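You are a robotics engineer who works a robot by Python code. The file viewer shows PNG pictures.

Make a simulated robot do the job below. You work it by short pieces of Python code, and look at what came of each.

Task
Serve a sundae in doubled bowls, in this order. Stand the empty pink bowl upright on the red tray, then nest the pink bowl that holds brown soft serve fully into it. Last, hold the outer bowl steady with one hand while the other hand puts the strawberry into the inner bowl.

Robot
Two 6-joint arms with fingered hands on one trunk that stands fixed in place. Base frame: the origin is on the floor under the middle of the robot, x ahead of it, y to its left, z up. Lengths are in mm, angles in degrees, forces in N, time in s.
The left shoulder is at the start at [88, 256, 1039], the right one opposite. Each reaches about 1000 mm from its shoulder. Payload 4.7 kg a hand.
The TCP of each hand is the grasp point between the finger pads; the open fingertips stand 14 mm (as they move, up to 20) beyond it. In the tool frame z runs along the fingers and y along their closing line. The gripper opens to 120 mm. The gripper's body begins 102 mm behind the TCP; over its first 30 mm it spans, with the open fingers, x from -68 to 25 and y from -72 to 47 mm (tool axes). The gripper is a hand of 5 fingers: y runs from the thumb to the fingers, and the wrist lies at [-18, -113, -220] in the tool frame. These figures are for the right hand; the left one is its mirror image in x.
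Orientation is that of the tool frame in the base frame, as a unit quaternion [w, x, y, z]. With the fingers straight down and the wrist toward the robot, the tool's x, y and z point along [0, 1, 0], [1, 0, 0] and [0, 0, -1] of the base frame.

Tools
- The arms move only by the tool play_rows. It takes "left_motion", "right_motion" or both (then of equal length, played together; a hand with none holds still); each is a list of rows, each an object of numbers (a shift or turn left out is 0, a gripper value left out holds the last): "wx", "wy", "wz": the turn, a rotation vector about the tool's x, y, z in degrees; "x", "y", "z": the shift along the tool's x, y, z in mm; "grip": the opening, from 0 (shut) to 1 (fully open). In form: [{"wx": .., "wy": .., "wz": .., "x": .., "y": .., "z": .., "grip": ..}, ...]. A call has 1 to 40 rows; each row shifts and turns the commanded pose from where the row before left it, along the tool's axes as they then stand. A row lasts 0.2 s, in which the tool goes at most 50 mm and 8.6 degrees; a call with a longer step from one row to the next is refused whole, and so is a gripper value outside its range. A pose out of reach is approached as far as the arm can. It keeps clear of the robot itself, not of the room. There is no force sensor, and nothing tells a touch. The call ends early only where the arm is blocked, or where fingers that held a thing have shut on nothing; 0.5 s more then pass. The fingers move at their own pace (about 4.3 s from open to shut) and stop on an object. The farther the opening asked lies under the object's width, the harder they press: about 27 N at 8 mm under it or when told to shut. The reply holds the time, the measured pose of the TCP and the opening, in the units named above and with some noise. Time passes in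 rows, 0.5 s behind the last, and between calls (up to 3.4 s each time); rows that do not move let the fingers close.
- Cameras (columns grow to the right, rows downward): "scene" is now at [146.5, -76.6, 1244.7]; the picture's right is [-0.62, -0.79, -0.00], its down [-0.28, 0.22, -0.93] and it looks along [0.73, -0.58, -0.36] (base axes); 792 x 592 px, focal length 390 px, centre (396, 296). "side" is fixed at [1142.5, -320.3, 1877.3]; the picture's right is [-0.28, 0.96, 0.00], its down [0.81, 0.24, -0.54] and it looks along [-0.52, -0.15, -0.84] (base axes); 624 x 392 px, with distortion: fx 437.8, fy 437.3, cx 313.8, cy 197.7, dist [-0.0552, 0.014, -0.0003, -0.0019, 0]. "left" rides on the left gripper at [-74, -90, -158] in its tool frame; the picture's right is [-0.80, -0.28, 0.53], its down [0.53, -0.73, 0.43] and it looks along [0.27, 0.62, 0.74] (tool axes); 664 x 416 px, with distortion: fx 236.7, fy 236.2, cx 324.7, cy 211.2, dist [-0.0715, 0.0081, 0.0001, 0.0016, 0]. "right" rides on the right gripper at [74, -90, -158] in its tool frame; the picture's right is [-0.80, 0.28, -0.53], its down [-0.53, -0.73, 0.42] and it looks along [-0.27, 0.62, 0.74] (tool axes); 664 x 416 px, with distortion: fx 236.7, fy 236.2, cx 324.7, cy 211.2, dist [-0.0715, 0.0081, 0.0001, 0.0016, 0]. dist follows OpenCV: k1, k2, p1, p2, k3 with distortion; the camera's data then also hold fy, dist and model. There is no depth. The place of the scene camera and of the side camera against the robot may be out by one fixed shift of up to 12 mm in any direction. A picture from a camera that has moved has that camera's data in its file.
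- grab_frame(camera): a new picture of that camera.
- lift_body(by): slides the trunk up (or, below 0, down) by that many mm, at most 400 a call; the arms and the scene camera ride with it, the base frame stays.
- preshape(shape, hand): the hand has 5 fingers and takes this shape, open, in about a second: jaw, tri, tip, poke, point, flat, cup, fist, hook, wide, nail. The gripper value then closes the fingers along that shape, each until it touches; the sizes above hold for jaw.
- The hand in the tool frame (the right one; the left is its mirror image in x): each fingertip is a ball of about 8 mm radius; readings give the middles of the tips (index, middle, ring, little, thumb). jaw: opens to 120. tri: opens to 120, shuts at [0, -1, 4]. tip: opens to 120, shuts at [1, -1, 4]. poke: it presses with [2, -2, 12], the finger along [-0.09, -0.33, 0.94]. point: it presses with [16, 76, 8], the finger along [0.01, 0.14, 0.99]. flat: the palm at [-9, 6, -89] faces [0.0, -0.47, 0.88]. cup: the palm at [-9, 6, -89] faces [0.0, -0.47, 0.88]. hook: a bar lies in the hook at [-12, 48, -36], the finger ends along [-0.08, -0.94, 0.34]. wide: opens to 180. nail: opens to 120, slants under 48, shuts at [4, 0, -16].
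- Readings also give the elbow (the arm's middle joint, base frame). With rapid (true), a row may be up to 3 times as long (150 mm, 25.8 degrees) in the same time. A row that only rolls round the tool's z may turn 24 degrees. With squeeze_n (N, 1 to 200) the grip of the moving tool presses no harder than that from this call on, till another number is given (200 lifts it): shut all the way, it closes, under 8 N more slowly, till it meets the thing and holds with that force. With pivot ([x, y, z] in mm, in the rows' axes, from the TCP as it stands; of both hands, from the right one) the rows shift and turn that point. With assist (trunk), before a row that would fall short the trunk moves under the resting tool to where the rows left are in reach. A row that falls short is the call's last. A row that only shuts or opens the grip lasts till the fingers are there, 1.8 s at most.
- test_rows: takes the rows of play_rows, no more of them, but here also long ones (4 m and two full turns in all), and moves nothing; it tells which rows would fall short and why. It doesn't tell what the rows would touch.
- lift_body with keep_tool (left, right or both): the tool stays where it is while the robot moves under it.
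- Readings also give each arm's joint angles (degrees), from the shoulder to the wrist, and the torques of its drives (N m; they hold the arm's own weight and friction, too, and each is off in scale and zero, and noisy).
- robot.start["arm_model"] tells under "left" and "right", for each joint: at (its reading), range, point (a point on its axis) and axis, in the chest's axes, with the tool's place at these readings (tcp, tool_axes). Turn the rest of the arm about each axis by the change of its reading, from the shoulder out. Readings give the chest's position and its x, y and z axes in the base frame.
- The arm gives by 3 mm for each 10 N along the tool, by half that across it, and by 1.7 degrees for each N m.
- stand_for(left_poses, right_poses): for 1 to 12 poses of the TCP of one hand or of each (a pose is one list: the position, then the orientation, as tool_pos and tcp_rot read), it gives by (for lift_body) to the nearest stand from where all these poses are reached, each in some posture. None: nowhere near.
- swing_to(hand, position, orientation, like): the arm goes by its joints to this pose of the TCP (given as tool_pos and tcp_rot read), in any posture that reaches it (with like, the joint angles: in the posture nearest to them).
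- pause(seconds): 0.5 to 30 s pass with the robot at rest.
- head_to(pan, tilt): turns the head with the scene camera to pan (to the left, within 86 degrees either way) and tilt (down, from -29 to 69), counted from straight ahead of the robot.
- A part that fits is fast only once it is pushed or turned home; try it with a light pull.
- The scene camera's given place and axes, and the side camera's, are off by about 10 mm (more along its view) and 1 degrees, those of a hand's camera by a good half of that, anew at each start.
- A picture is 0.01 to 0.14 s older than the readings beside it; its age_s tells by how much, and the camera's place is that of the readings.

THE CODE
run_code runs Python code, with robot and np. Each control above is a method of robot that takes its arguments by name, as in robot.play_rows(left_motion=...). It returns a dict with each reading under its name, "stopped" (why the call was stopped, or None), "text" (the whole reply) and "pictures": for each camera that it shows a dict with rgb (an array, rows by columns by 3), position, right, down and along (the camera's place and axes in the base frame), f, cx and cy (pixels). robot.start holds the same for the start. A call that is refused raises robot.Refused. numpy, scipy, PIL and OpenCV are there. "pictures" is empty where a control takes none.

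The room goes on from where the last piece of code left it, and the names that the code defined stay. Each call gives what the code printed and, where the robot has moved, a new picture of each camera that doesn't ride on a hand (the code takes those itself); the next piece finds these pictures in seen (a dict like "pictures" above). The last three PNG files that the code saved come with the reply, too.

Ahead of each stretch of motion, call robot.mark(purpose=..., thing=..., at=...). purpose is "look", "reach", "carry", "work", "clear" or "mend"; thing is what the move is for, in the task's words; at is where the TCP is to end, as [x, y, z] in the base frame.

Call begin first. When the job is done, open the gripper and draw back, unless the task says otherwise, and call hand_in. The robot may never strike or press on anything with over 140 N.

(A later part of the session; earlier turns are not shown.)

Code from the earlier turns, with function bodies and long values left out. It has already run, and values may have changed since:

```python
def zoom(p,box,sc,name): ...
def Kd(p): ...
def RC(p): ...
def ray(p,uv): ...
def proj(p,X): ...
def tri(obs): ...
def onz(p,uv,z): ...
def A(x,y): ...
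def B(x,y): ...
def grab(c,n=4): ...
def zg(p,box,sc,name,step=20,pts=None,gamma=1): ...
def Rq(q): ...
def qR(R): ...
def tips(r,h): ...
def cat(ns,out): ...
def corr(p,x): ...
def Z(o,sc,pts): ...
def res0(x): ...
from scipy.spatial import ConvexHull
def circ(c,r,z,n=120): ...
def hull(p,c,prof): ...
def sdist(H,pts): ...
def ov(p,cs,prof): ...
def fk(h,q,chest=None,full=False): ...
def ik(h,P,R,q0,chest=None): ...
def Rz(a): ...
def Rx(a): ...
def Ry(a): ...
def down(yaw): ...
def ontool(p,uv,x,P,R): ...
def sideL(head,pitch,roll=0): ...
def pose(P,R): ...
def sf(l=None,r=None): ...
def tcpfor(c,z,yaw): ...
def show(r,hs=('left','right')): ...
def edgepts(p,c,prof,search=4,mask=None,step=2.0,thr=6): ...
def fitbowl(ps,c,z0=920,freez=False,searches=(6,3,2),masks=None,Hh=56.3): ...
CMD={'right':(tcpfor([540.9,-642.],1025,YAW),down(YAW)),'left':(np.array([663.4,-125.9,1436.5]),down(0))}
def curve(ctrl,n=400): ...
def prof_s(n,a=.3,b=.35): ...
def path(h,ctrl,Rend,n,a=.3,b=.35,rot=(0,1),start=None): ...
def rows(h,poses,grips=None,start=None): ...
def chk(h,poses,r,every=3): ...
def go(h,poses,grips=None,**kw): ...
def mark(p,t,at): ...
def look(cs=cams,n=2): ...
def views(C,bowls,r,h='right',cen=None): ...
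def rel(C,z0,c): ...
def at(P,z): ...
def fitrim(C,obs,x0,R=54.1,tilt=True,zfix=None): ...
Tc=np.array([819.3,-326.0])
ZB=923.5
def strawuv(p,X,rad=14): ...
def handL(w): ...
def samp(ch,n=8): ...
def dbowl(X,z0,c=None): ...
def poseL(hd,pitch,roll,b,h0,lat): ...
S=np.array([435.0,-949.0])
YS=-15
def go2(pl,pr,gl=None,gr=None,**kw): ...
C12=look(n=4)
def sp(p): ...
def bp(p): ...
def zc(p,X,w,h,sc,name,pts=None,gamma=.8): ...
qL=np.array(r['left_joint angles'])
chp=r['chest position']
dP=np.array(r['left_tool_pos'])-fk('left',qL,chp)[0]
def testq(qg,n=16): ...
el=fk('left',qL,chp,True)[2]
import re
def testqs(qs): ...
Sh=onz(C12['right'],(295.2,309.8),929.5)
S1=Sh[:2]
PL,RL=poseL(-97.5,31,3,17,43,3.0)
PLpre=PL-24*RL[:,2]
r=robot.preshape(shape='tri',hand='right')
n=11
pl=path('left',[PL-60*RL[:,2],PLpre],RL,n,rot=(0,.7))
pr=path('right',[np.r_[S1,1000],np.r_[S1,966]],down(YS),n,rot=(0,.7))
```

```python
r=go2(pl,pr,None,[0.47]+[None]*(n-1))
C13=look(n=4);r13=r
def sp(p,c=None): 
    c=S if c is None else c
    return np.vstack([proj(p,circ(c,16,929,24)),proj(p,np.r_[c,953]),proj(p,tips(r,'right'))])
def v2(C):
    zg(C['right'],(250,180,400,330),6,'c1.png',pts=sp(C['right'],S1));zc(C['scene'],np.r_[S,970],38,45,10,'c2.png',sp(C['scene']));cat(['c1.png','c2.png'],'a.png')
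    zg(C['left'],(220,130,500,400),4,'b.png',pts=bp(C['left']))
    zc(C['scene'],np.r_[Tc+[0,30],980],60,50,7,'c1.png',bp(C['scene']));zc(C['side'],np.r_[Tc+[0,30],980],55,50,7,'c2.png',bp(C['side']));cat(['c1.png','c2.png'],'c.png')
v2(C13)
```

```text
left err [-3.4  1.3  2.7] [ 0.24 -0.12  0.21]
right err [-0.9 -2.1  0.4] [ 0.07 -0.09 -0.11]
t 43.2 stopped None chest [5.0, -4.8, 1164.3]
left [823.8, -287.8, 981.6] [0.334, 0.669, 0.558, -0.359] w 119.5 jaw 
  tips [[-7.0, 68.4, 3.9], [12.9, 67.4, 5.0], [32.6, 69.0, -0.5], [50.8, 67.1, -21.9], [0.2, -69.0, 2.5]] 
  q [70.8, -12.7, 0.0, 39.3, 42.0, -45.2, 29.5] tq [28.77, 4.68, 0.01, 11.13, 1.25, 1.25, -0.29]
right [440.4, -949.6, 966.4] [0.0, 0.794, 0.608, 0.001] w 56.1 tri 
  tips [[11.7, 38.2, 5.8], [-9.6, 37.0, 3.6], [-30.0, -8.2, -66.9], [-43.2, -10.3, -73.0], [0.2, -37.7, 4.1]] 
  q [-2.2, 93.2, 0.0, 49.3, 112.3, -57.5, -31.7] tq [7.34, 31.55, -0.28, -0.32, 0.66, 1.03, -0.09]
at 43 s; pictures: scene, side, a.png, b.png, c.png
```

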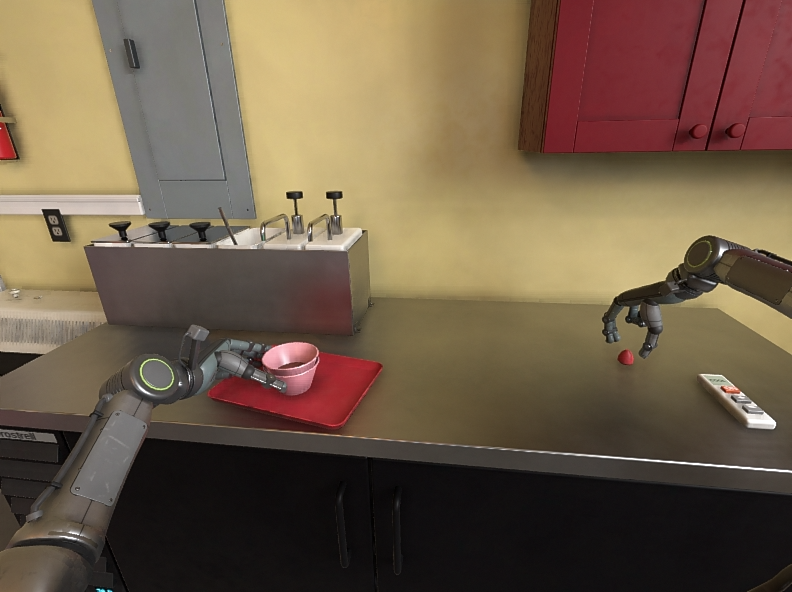

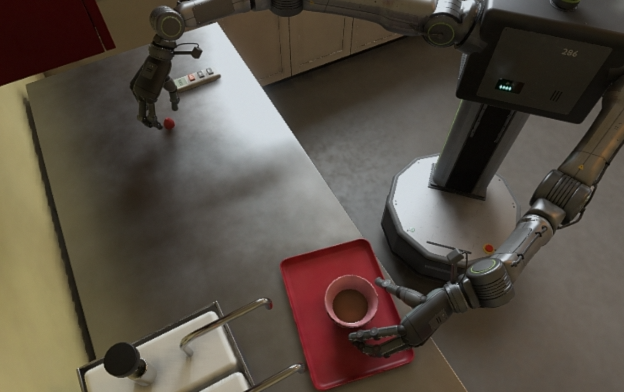

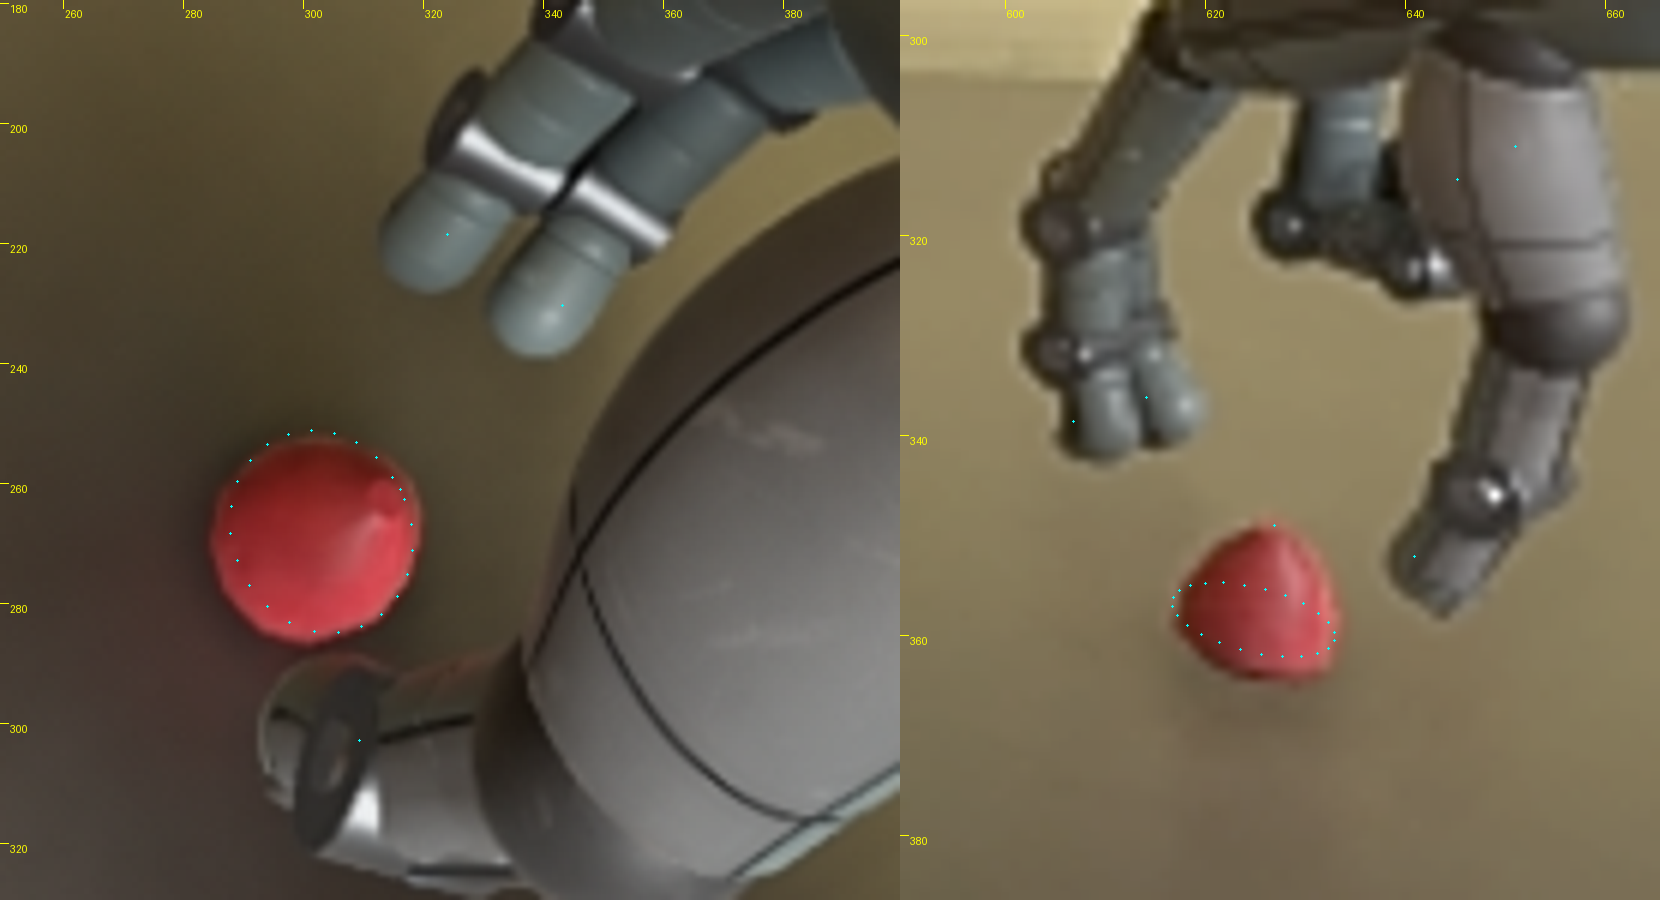

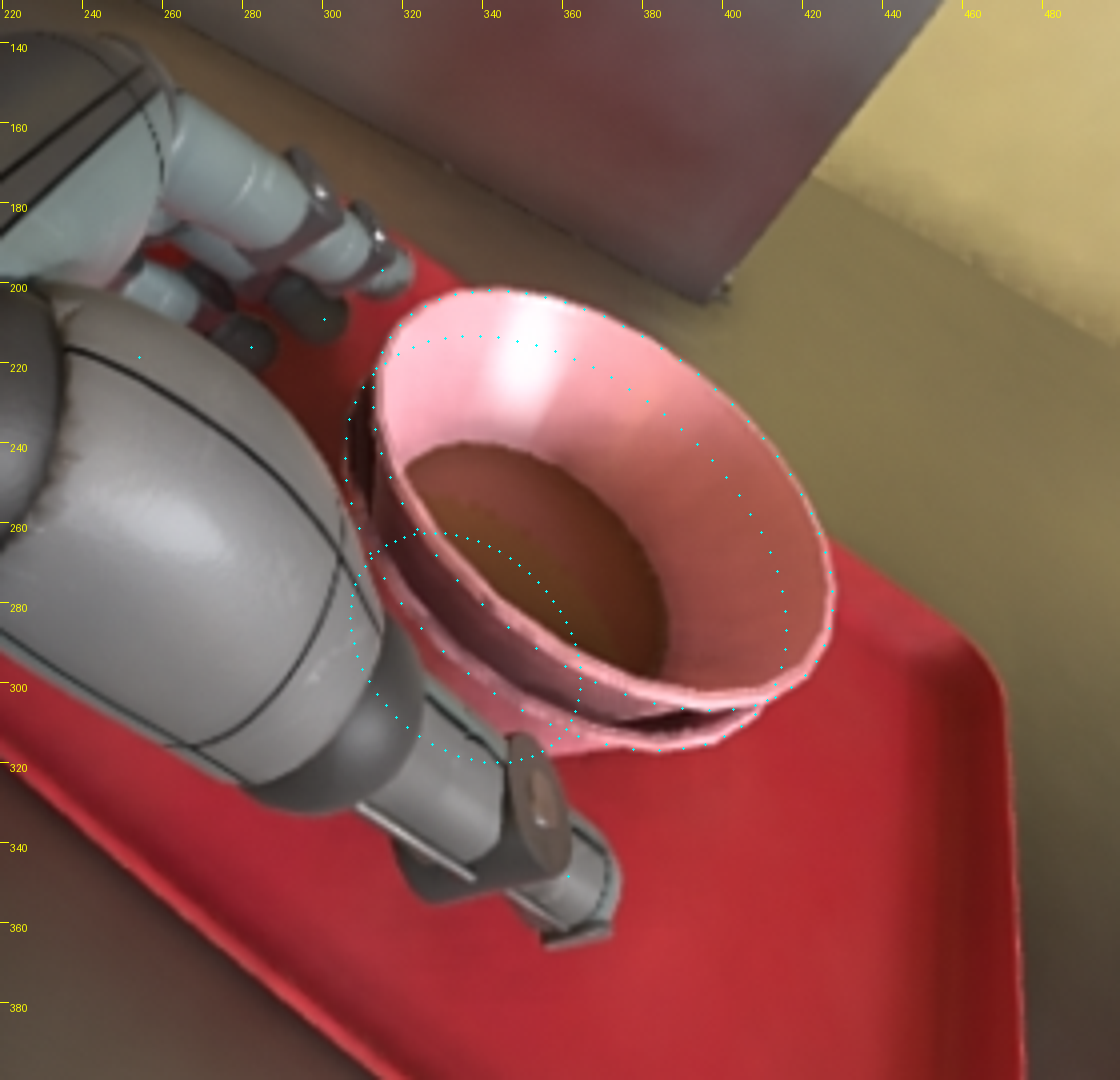

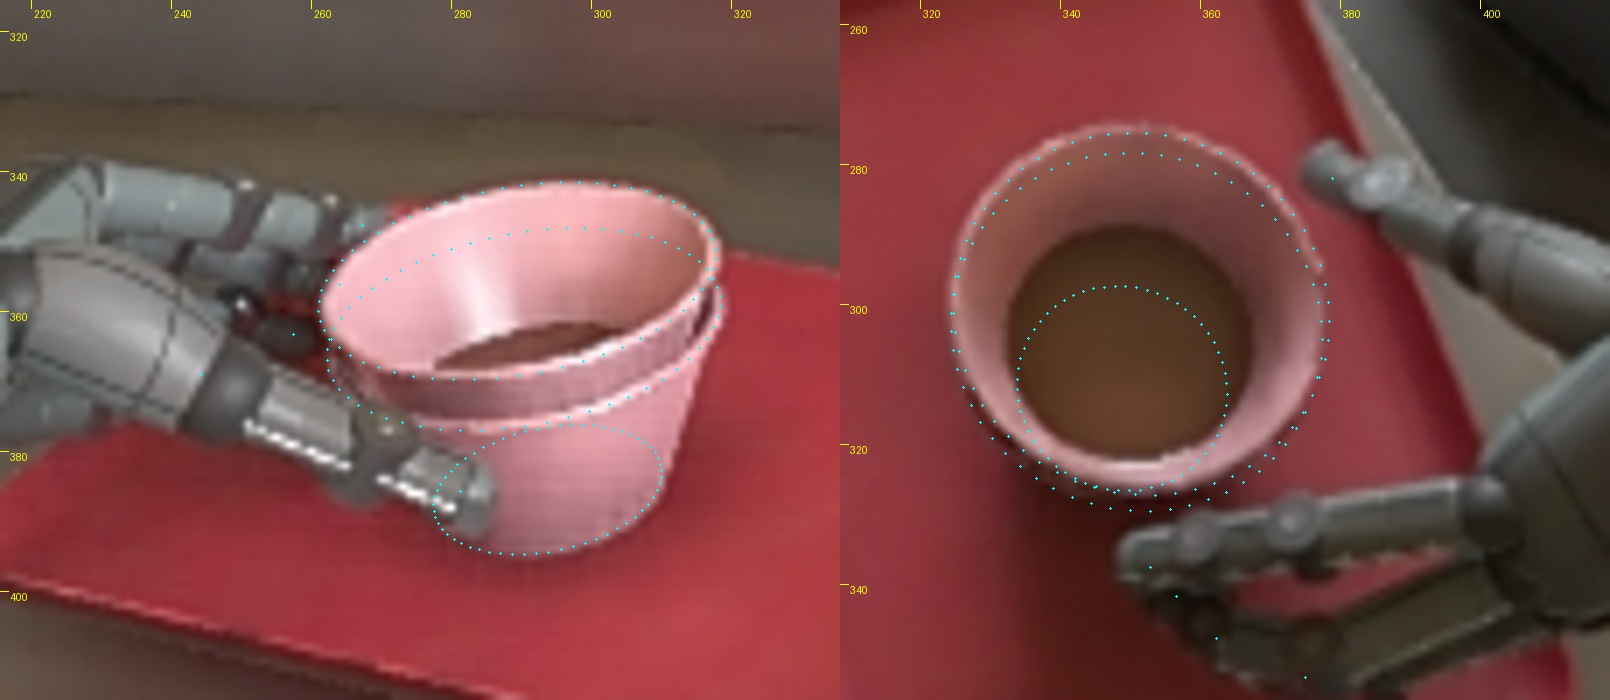

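```python
print(fk('left',r['left_joint angles'],r['chest position'])[0]+dP)
PLg=PL+[1.8,-1,-1.5];PSg=np.r_[S1+[.6,1.5],935.5]
pl=path('left',[PLg],RL,5);pr=path('right',[at(PSg,955),PSg],down(YS),5)
t=robot.test_rows(left_motion=rows('left',pl),right_motion=rows('right',pr))['text'];print(t[:120])
assert t.startswith('every')
mark('reach','outer bowl (left hand) and strawberry (right hand)',PLg)
r=go2(pl+[pl[-1]]*2,pr+[pr[-1]]*2,[None]*5+[.72,None],[None]*5+[.15,None],squeeze_n=5)
C14=look(n=3);r14=r;v2(C14)
```

```text
[ 824.39 -289.73  981.05]
every row is in reach
left fingertips at the last pose, as now bent (base frame): [[890.0, -328.0, 974.0], [892.0, -319.
left err [-3.   1.2  2.4] [ 0.24 -0.12  0.21]
right err [-0.3 -1.8 -0.6] [ 0.07 -0.09 -0.11]
t 46.2 stopped None chest [5.2, -5.0, 1164.3]
left [823.3, -309.3, 967.4] [0.334, 0.669, 0.558, -0.359] w 88.2 jaw 
  tips [[-6.8, 54.1, 5.3], [12.9, 51.1, 4.8], [33.2, 49.2, 0.1], [50.8, 49.3, -15.1], [0.2, -52.3, 4.7]] 
  q [73.6, -13.9, 0.0, 31.7, 44.9, -40.2, 26.1] tq [28.72, 6.11, 0.07, 11.33, 1.28, 1.33, -0.25]
right [441.6, -947.8, 934.9] [0.0, 0.794, 0.608, 0.001] w 25.1 tri 
  tips [[11.3, 19.0, 4.5], [-10.6, 22.0, 5.1], [-30.6, -8.5, -71.9], [-42.9, -8.7, -79.2], [-0.9, -21.9, 3.3]] 
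  q [-2.5, 90.6, 0.0, 49.9, 110.7, -55.6, -31.9] tq [7.53, 31.5, -0.34, -0.13, 0.54, 0.91, -0.1]
at 46 s; pictures: scene, side, a.png, b.png, c.png
```

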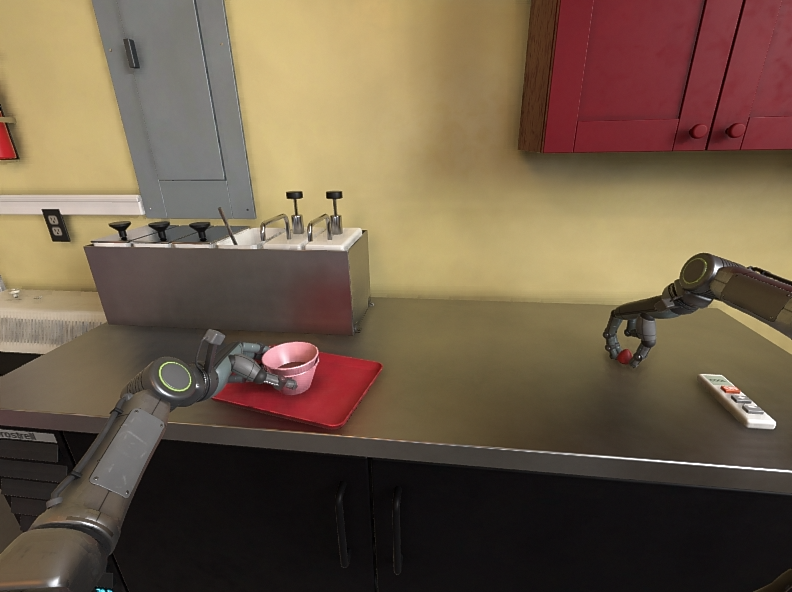

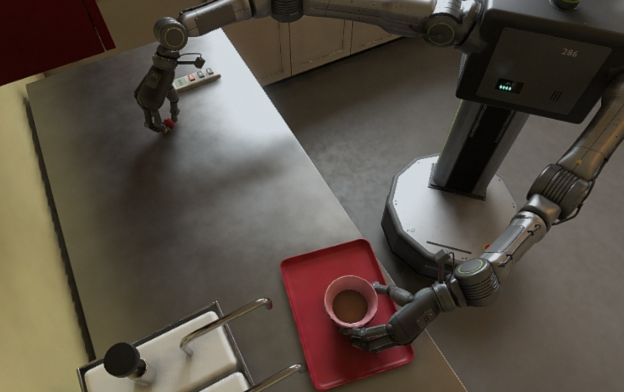

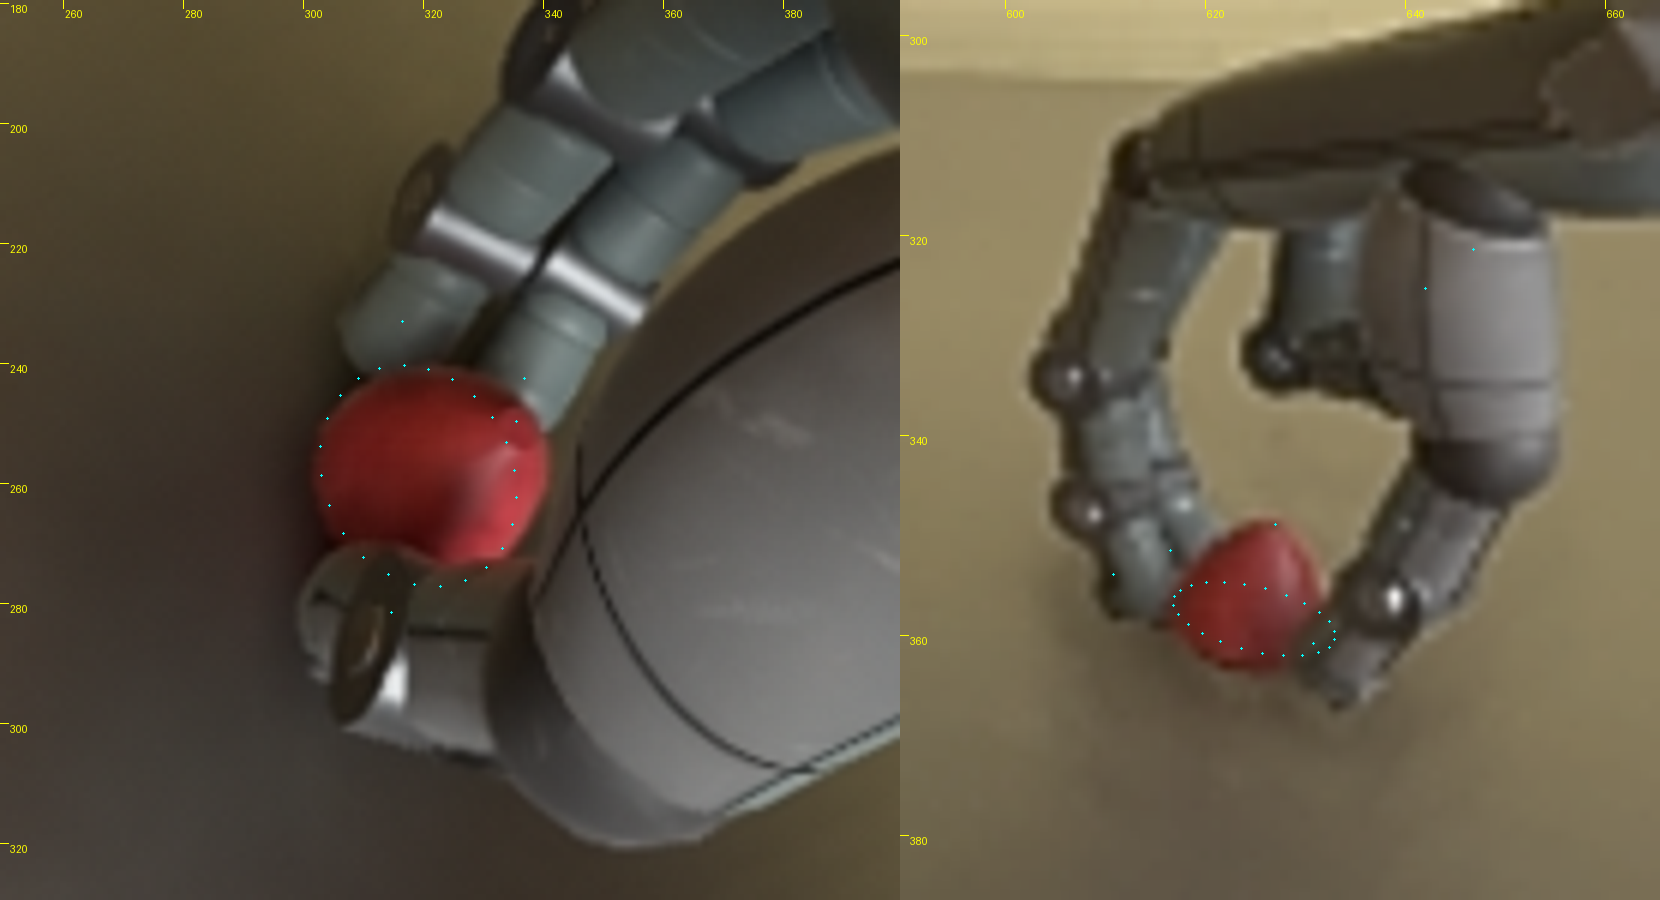

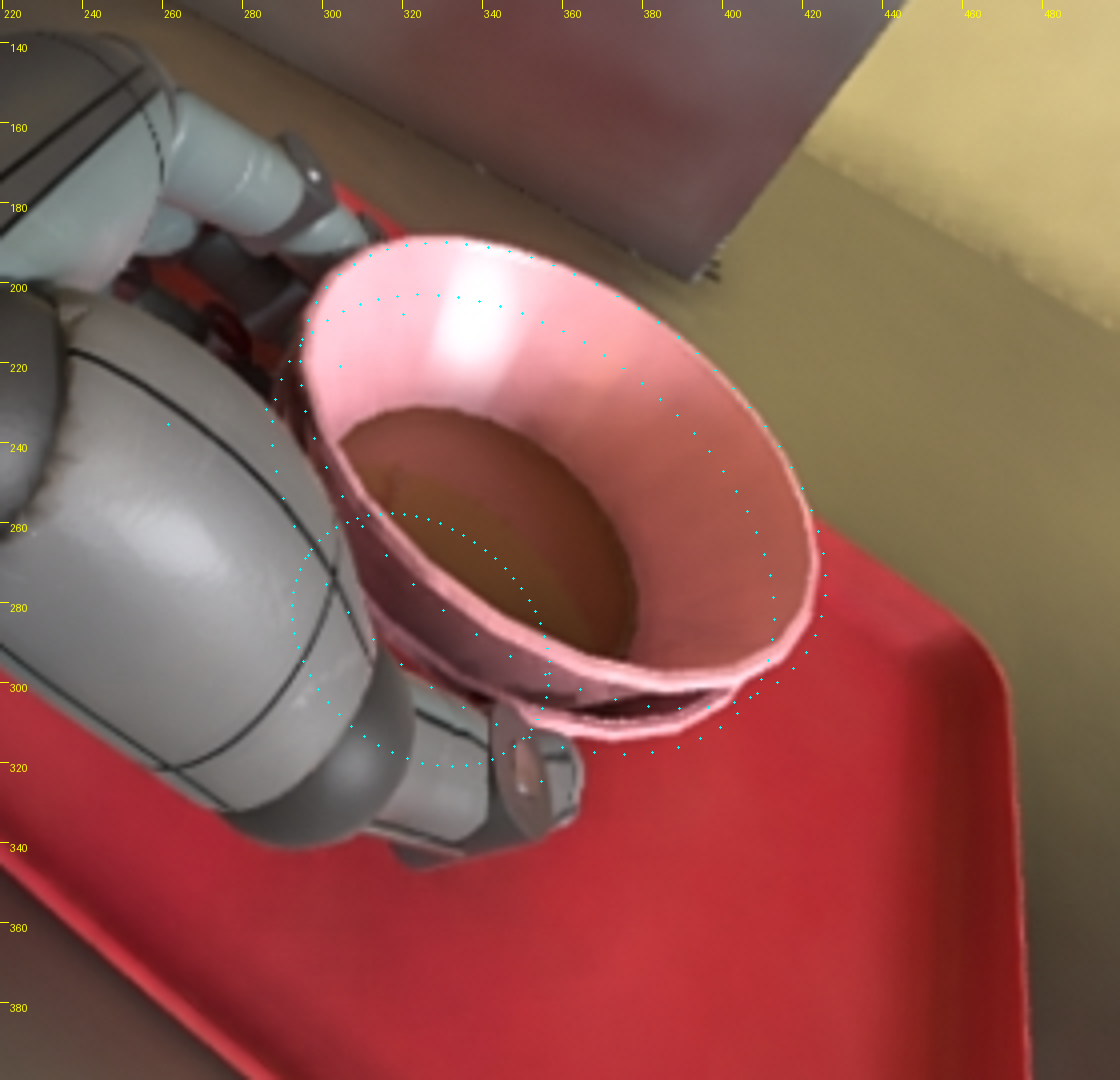

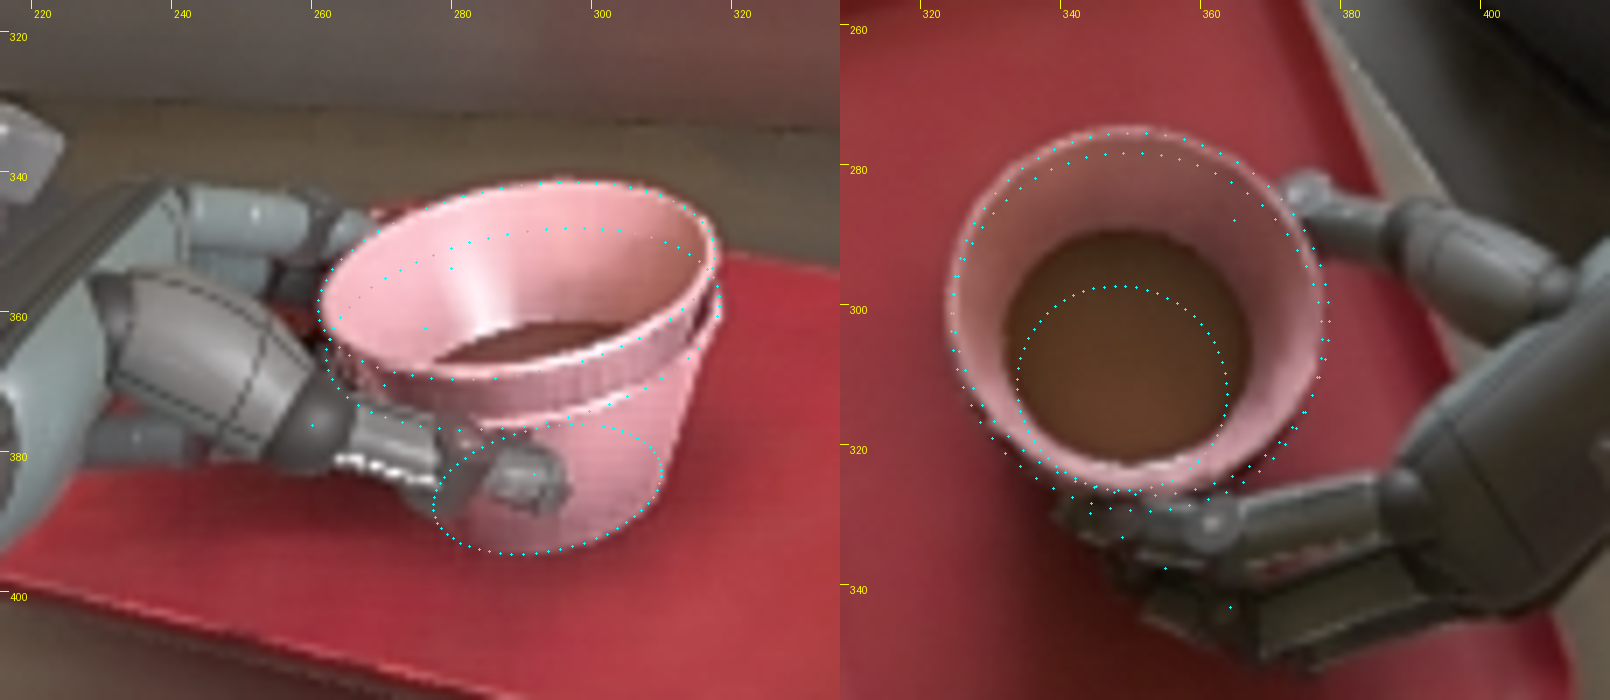

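```python
Pr=np.array(r['right_tool_pos']);Rr=Rq(r['right_tcp_rot'])
J={}
for nme,XY,x in(('iDIP',(1076,510),19),('iPIP',(1058,378),19),('iMCP',(1150,170),12),('tIP',(1372,607),11),('tMCP',(1490,455),0),('ttip',(1338,660),0),('itip',(1140,582),11),('rPIP',(1270,358),-22),('mDIP',(1160,490),-10)):
    uv=(600+(XY[0]-1005)/10-3,300+(XY[1]-35)/10-.5);J[nme]=ontool(C14['scene'],uv,x,Pr,Rr);print(nme,J[nme])
for nme,XY,x in(('iDIP',(470,245),11),('mDIP',(590,285),-10),('iPIP',(590,70),10),('mPIP',(735,125),-11)):
    print(nme,ontool(C14['right'],Z((250,180),6,[XY])[0],x,Pr,Rr))
# soft-serve level
liq={'left':Z((220,130),4,[(405,465),(470,441),(560,460),(630,520),(665,600),(663,670)])}
for z in(954,956,958,960,962):
    R_=31+.39*(z-941.5);P=proj(C13['left'],circ(Tc,R_,z));print(z,sdist(P[ConvexHull(P).vertices],liq['left']).round(1))
```

```text
iDIP [19.   33.27 -7.98]
iPIP [ 19.    44.43 -36.79]
iMCP [ 12.    37.67 -90.72]
tIP [ 11.   -33.54 -16.53]
tMCP [ -0.   -43.18 -55.86]
ttip [ -0.   -21.91   5.9 ]
itip [11.   19.84  5.77]
rPIP [-22.    23.96 -42.84]
mDIP [-10.    34.81  -5.84]
iDIP [11.   26.44 -9.8 ]
mDIP [-10.    33.45  -8.29]
iPIP [ 10.    50.15 -28.59]
mPIP [-11.    50.29 -35.86]
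954 [3.6 4.1 5.6 5.4 4.1 4.2]
956 [2.3 2.4 3.7 3.5 2.2 2.7]
958 [1.2 0.6 1.8 1.5 0.3 1.3]
960 [ 0.1 -1.2 -0.1 -0.4 -1.6 -0.2]
962 [-0.8 -2.9 -2.  -2.3 -3.5 -1.6]
at 46 s; pictures: none, as the robot has not moved
```

```python
print(tri([(C14['side'],(362.9,331.1)),(C14['scene'],(261.6,345.3)),(C14['left'],(297.5,172.5))]))
Pl=np.array(r['left_tool_pos']);Rl=Rq(r['left_tcp_rot'])
HL=[samp(c) for c in handL(92).values()];XL=Pl+np.vstack([a for a,b in HL])@Rl.T;rL=np.concatenate([b for a,b in HL])
print('model left PIP',Pl+Rl@np.array([-7-9,55,-43.5]))
def handR(o):
    return {'i':([(10,37,-88),(10,47+.5*o,-36),(11,31+o,-9),(11,19.5+o,5)],[11,10,9,8]),'m':([(-12,40,-86),(-11,51+.5*o,-36),(-10,34+o,-8),(-10.5,22+o,5)],[11,10,9,8]),
    't':([(0,-35,-110),(0,-43-.3*o,-56),(0,-33.5-.8*o,-17),(0,-22-o,4)],[16,13,10.5,9]),'r':([(-32,36,-86),(-31,24,-43),(-31,-5,-48),(-30,-9,-70)],[10,10,9,8])}
def poseR(yaw,tilt,oy,z): return np.r_[Tc,z]+down(yaw)@np.array([0,oy,0.]),down(yaw)@Rx(-tilt)
for par in((35,0,-3,978),(35,7,0,978),(45,7,0,978),(55,7,0,978),(45,7,-1,979),(25,7,0,978)):
    P,R=poseR(*par);o=[]
    for nme,c in handR(5).items():
        X,rr=samp(c);X=P+X@R.T
        o.append('%s wall %.1f L %.1f z %.0f'%(nme,(dbowl(X,ZB+16)-2.3-rr).min(),(np.linalg.norm(X[:,None]-XL[None],axis=2)-rr[:,None]-rL[None]).min(),(X[:,2]-rr).min()))
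    print(par,' | '.join(o),'cam',np.linalg.norm(P+R@[74,-90,-158]-Pl-Rl@[-74,-90,-158]).round(0))
PR,RR=poseR(45,7,0,978)
Pc=CMD['right'][0]
pr=path('right',[Pc+[0,0,50],Pc+[75,75,105],at(PR,1056)+[-25,-50,0],at(PR,1045),at(PR,1016)],RR,25,a=.3,b=.4,rot=(.05,.9))
chk('right',pr+[(PR,RR)],r,2)
```

```text
(array([ 878.12, -289.86, 1007.16]), [0.5, 2.4, 2.5])
model left PIP [ 880.37 -288.97 1006.17]
(35, 0, -3, 978) i wall 2.7 L 12.9 z 965 | m wall -0.5 L 6.4 z 965 | t wall 0.4 L 30.2 z 965 | r wall 18.0 L 35.4 z 1011 cam 130.0
(35, 7, 0, 978) i wall 4.5 L 16.6 z 968 | m wall 1.6 L 7.7 z 968 | t wall -0.2 L 29.6 z 962 | r wall 20.9 L 38.9 z 1014 cam 141.0
(45, 7, 0, 978) i wall 4.5 L 18.6 z 968 | m wall 1.6 L 9.5 z 968 | t wall -0.2 L 34.1 z 962 | r wall 20.9 L 35.6 z 1014 cam 161.0
(55, 7, 0, 978) i wall 4.5 L 22.4 z 968 | m wall 1.6 L 12.4 z 968 | t wall -0.2 L 38.5 z 962 | r wall 20.9 L 32.5 z 1014 cam 180.0
(45, 7, -1, 979) i wall 5.7 L 19.9 z 969 | m wall 2.9 L 10.6 z 969 | t wall -0.7 L 34.4 z 963 | r wall 22.0 L 37.0 z 1015 cam 162.0
(25, 7, 0, 978) i wall 4.5 L 15.0 z 968 | m wall 1.6 L 6.5 z 968 | t wall -0.2 L 25.1 z 962 | r wall 20.9 L 42.4 z 1014 cam 119.0
max step 42.9 3.8
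0 [ 442. -946.  940.] [ -1.  90.   0.  50. 109. -56. -31.] 0.0 [ 102. -696. 1164.]
2 [ 448. -940.  973.] [ -1.  93.   0.  51. 110. -58. -29.] 0.0 [ 103. -696. 1186.]
4 [ 481. -907. 1014.] [  6.  94.   0.  53. 107. -63. -29.] 0.0 [ 117. -694. 1195.]
6 [ 527. -843. 1032.] [ 12.  92.   0.  62. 103. -66. -24.] 0.0 [ 131. -693. 1190.]
8 [ 572. -770. 1040.] [ 19.  88.   0.  70.  96. -70. -20.] 0.0 [ 157. -690. 1166.]
10 [ 615. -696. 1045.] [ 28.  81.   0.  76.  90. -76. -18.] 0.0 [ 201. -678. 1133.]
12 [ 657. -622. 1048.] [ 36.  72.   0.  79.  83. -82. -17.] 0.0 [ 258. -654. 1101.]
14 [ 699. -547. 1050.] [ 44.  63.   0.  79.  77. -88. -19.] 0.0 [ 320. -614. 1076.]
16 [ 740. -473. 1052.] [ 51.  53.   0.  77.  72. -92. -23.] 0.0 [ 378. -563. 1063.]
18 [ 777. -407. 1053.] [ 57.  45.   0.  72.  68. -94. -28.] 0.0 [ 425. -510. 1061.]
20 [ 805. -354. 1051.] [ 61.  39.   0.  68.  63. -94. -30.] 0.0 [ 454. -465. 1064.]
22 [ 818. -328. 1029.] [ 61.  35.   0.  67.  60. -92. -30.] 0.0 [ 461. -444. 1051.]
24 [ 819. -326. 1016.] [ 59.  35.   0.  67.  60. -91. -31.] 0.0 [ 458. -443. 1043.]
25 [ 819. -326.  978.] [ 56.  34.   0.  67.  59. -89. -32.] 0.0 [ 450. -442. 1019.]
every row is in reach
right fingertips at the last pose, as now bent (base frame): [[822.0, -306.0, 975.0], [839.0, -319.0, 975.0], [826.0, -360.0, 1048.0], [834.0, -371.0, 1055.0], [801.0, -342.0, 971.0]]
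at 46 s; pictures: scene, side
```

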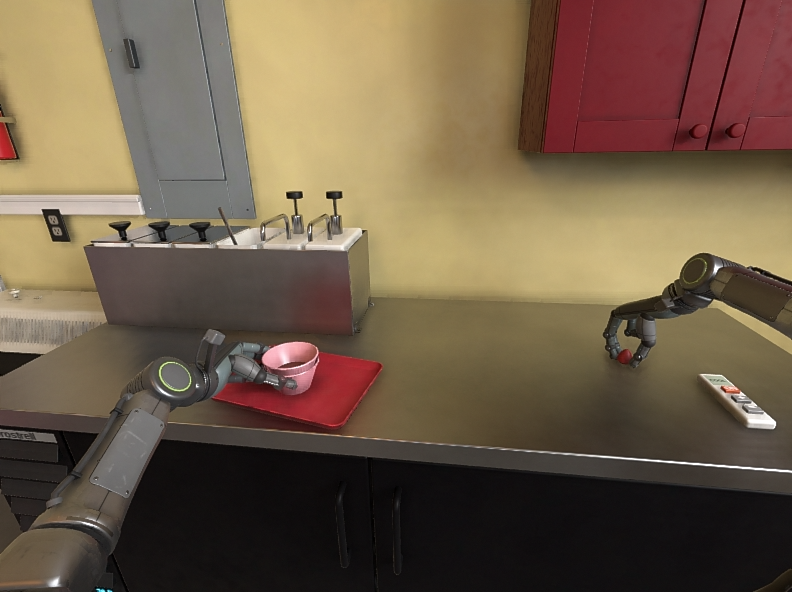

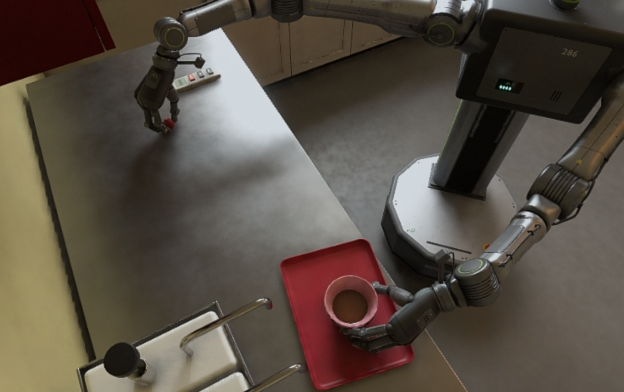

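```python
PR,RR=poseR(45,4,-.5,979)
pr=path('right',[Pc+[0,0,50],Pc+[75,75,100],at(PR,1050)+[-25,-50,0],at(PR,1040),at(PR,1014)],RR,25,a=.3,b=.4,rot=(.05,.9))
pl=[CMD['left']]*len(pr)
t=robot.test_rows(left_motion=rows('left',pl),right_motion=rows('right',pr))['text'];assert t.startswith('every'),t
mark('carry','strawberry',PR)
r=go2(pl,pr,[.68]+[None]*(len(pr)-1),None,squeeze_n=5)
C15=look(n=3);r15=r
def bp2(p): return np.vstack([ov(p,[Tc],[(55.3,ZB+72.5),(33,ZB)]),proj(p,tips(r,'right')[[0,1,4]])])
def v3(C):
    zg(C['right'],(220,150,420,350),4,'c1.png',pts=bp2(C['right']));zg(C['left'],(270,130,480,340),4,'c2.png',pts=bp2(C['left']));cat(['c1.png','c2.png'],'a.png')
    zc(C['scene'],np.r_[Tc+[0,10],990],55,50,7,'c1.png',bp2(C['scene']));zc(C['side'],np.r_[Tc+[0,10],980],55,50,7,'c2.png',bp2(C['side']));cat(['c1.png','c2.png'],'b.png')
v3(C15)
```

```text
left err [-3.1  1.8  3. ] [ 0.24 -0.12  0.21]
right err [-3.9 -2.  -1.2] [-0.21 -0.12  0.18]
t 52.5 stopped None chest [7.8, -1.2, 1163.9]
left [823.2, -308.7, 968.0] [0.334, 0.669, 0.558, -0.359] w 86.5 jaw 
  tips [[-6.8, 54.1, 5.3], [13.9, 49.9, 4.9], [32.5, 47.5, 0.2], [50.7, 49.3, -14.4], [0.2, -52.3, 4.7]] 
  q [73.1, -14.2, 0.0, 33.1, 43.6, -40.8, 27.2] tq [28.98, 5.21, 0.0, 11.83, 1.45, 1.31, -0.3]
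right [815.0, -328.4, 1012.8] [0.015, 0.381, 0.924, 0.031] w 24.5 tri 
  tips [[10.6, 20.1, 5.1], [-10.6, 22.0, 5.1], [-29.4, -6.7, -72.8], [-42.7, -9.1, -79.7], [-0.9, -21.9, 3.3]] 
  q [60.2, 34.6, 0.0, 67.6, 57.5, -94.4, -30.3] tq [28.97, 12.7, -0.33, 6.86, 0.83, 1.17, -0.08]
at 53 s; pictures: scene, side, a.png, b.png
```

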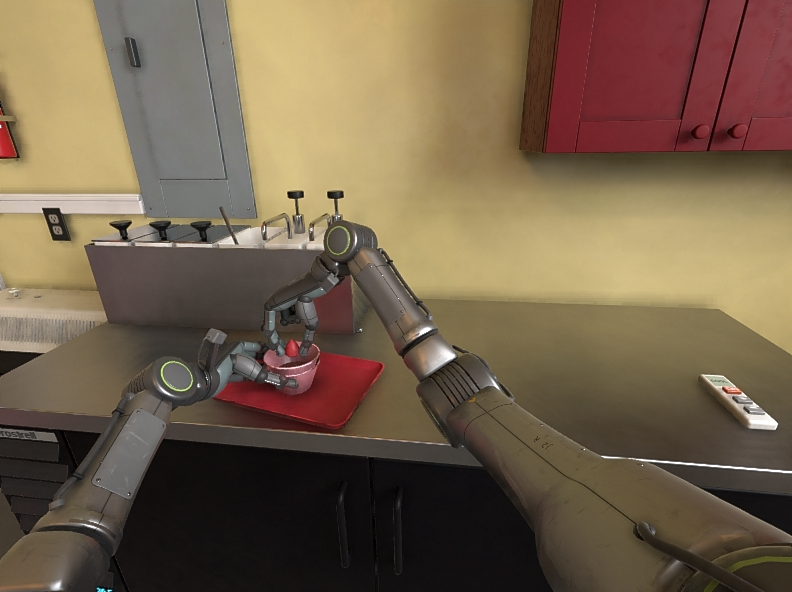

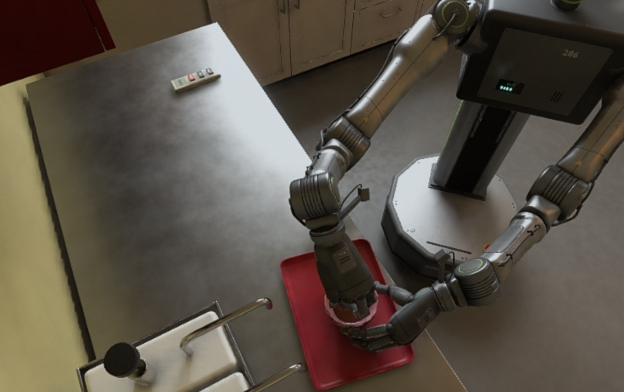

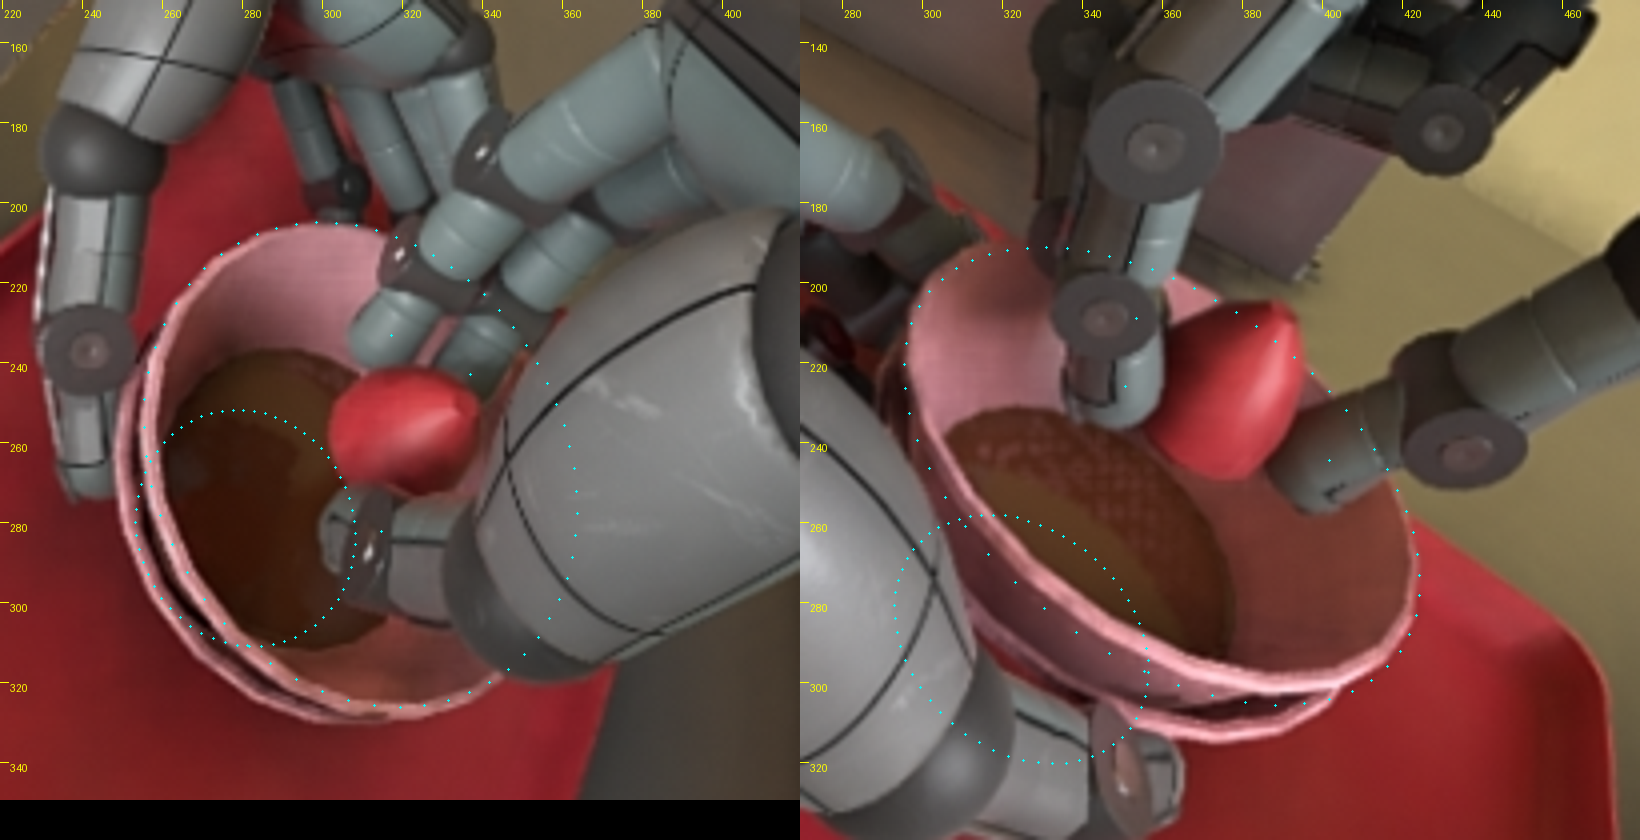

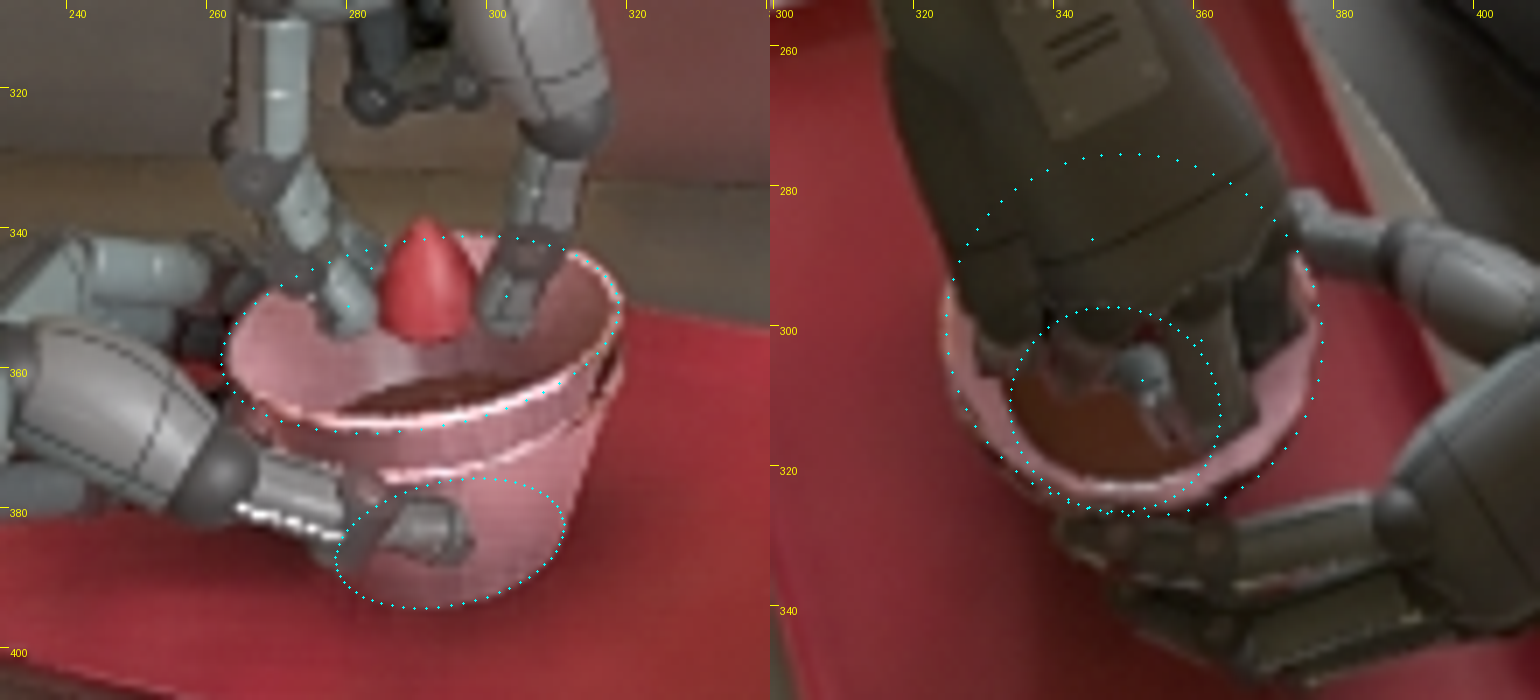

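```python
PR2=PR+[3,1,0.3]
pr=path('right',[at(PR2,1000),PR2],RR,6,a=.3,b=.5)
t=robot.test_rows(right_motion=rows('right',pr))['text'];assert t.startswith('every'),t
r=go('right',pr+[pr[-1]],[None]*6+[.31])
show(r,('left',))
C16=look(n=3);r16=r;v3(C16)
```

```text
t 57.3 stopped None chest [7.4, -1.0, 1163.9]
right [819.3, -327.3, 979.7] [0.018, 0.379, 0.925, 0.034] w 40.5 tri 
  tips [[10.8, 27.1, 4.9], [-9.7, 21.5, 4.7], [-29.4, -7.7, -65.4], [-42.5, -10.3, -72.7], [-0.4, -23.1, 3.3]] 
  q [57.7, 33.4, 0.0, 67.6, 56.8, -91.7, -32.0] tq [25.13, 11.83, -0.25, 6.1, -0.02, 0.94, -0.05]
  err [-2.6 -1.9  0.4] [-0.03 -0.58  0.42]
t 57.3 stopped None chest [7.4, -1.0, 1163.9]
left [823.2, -308.2, 967.6] [0.333, 0.669, 0.558, -0.36] w 85.7 jaw 
  tips [[-6.8, 55.2, 3.6], [13.9, 49.9, 4.9], [32.5, 47.5, 0.2], [50.7, 49.3, -14.4], [-0.4, -51.8, 4.1]] 
  q [73.3, -14.1, 0.0, 32.7, 43.9, -40.8, 27.0] tq [30.99, 4.56, 0.25, 12.05, 1.57, 1.42, -0.24]
at 57 s; pictures: scene, side, a.png, b.png
```

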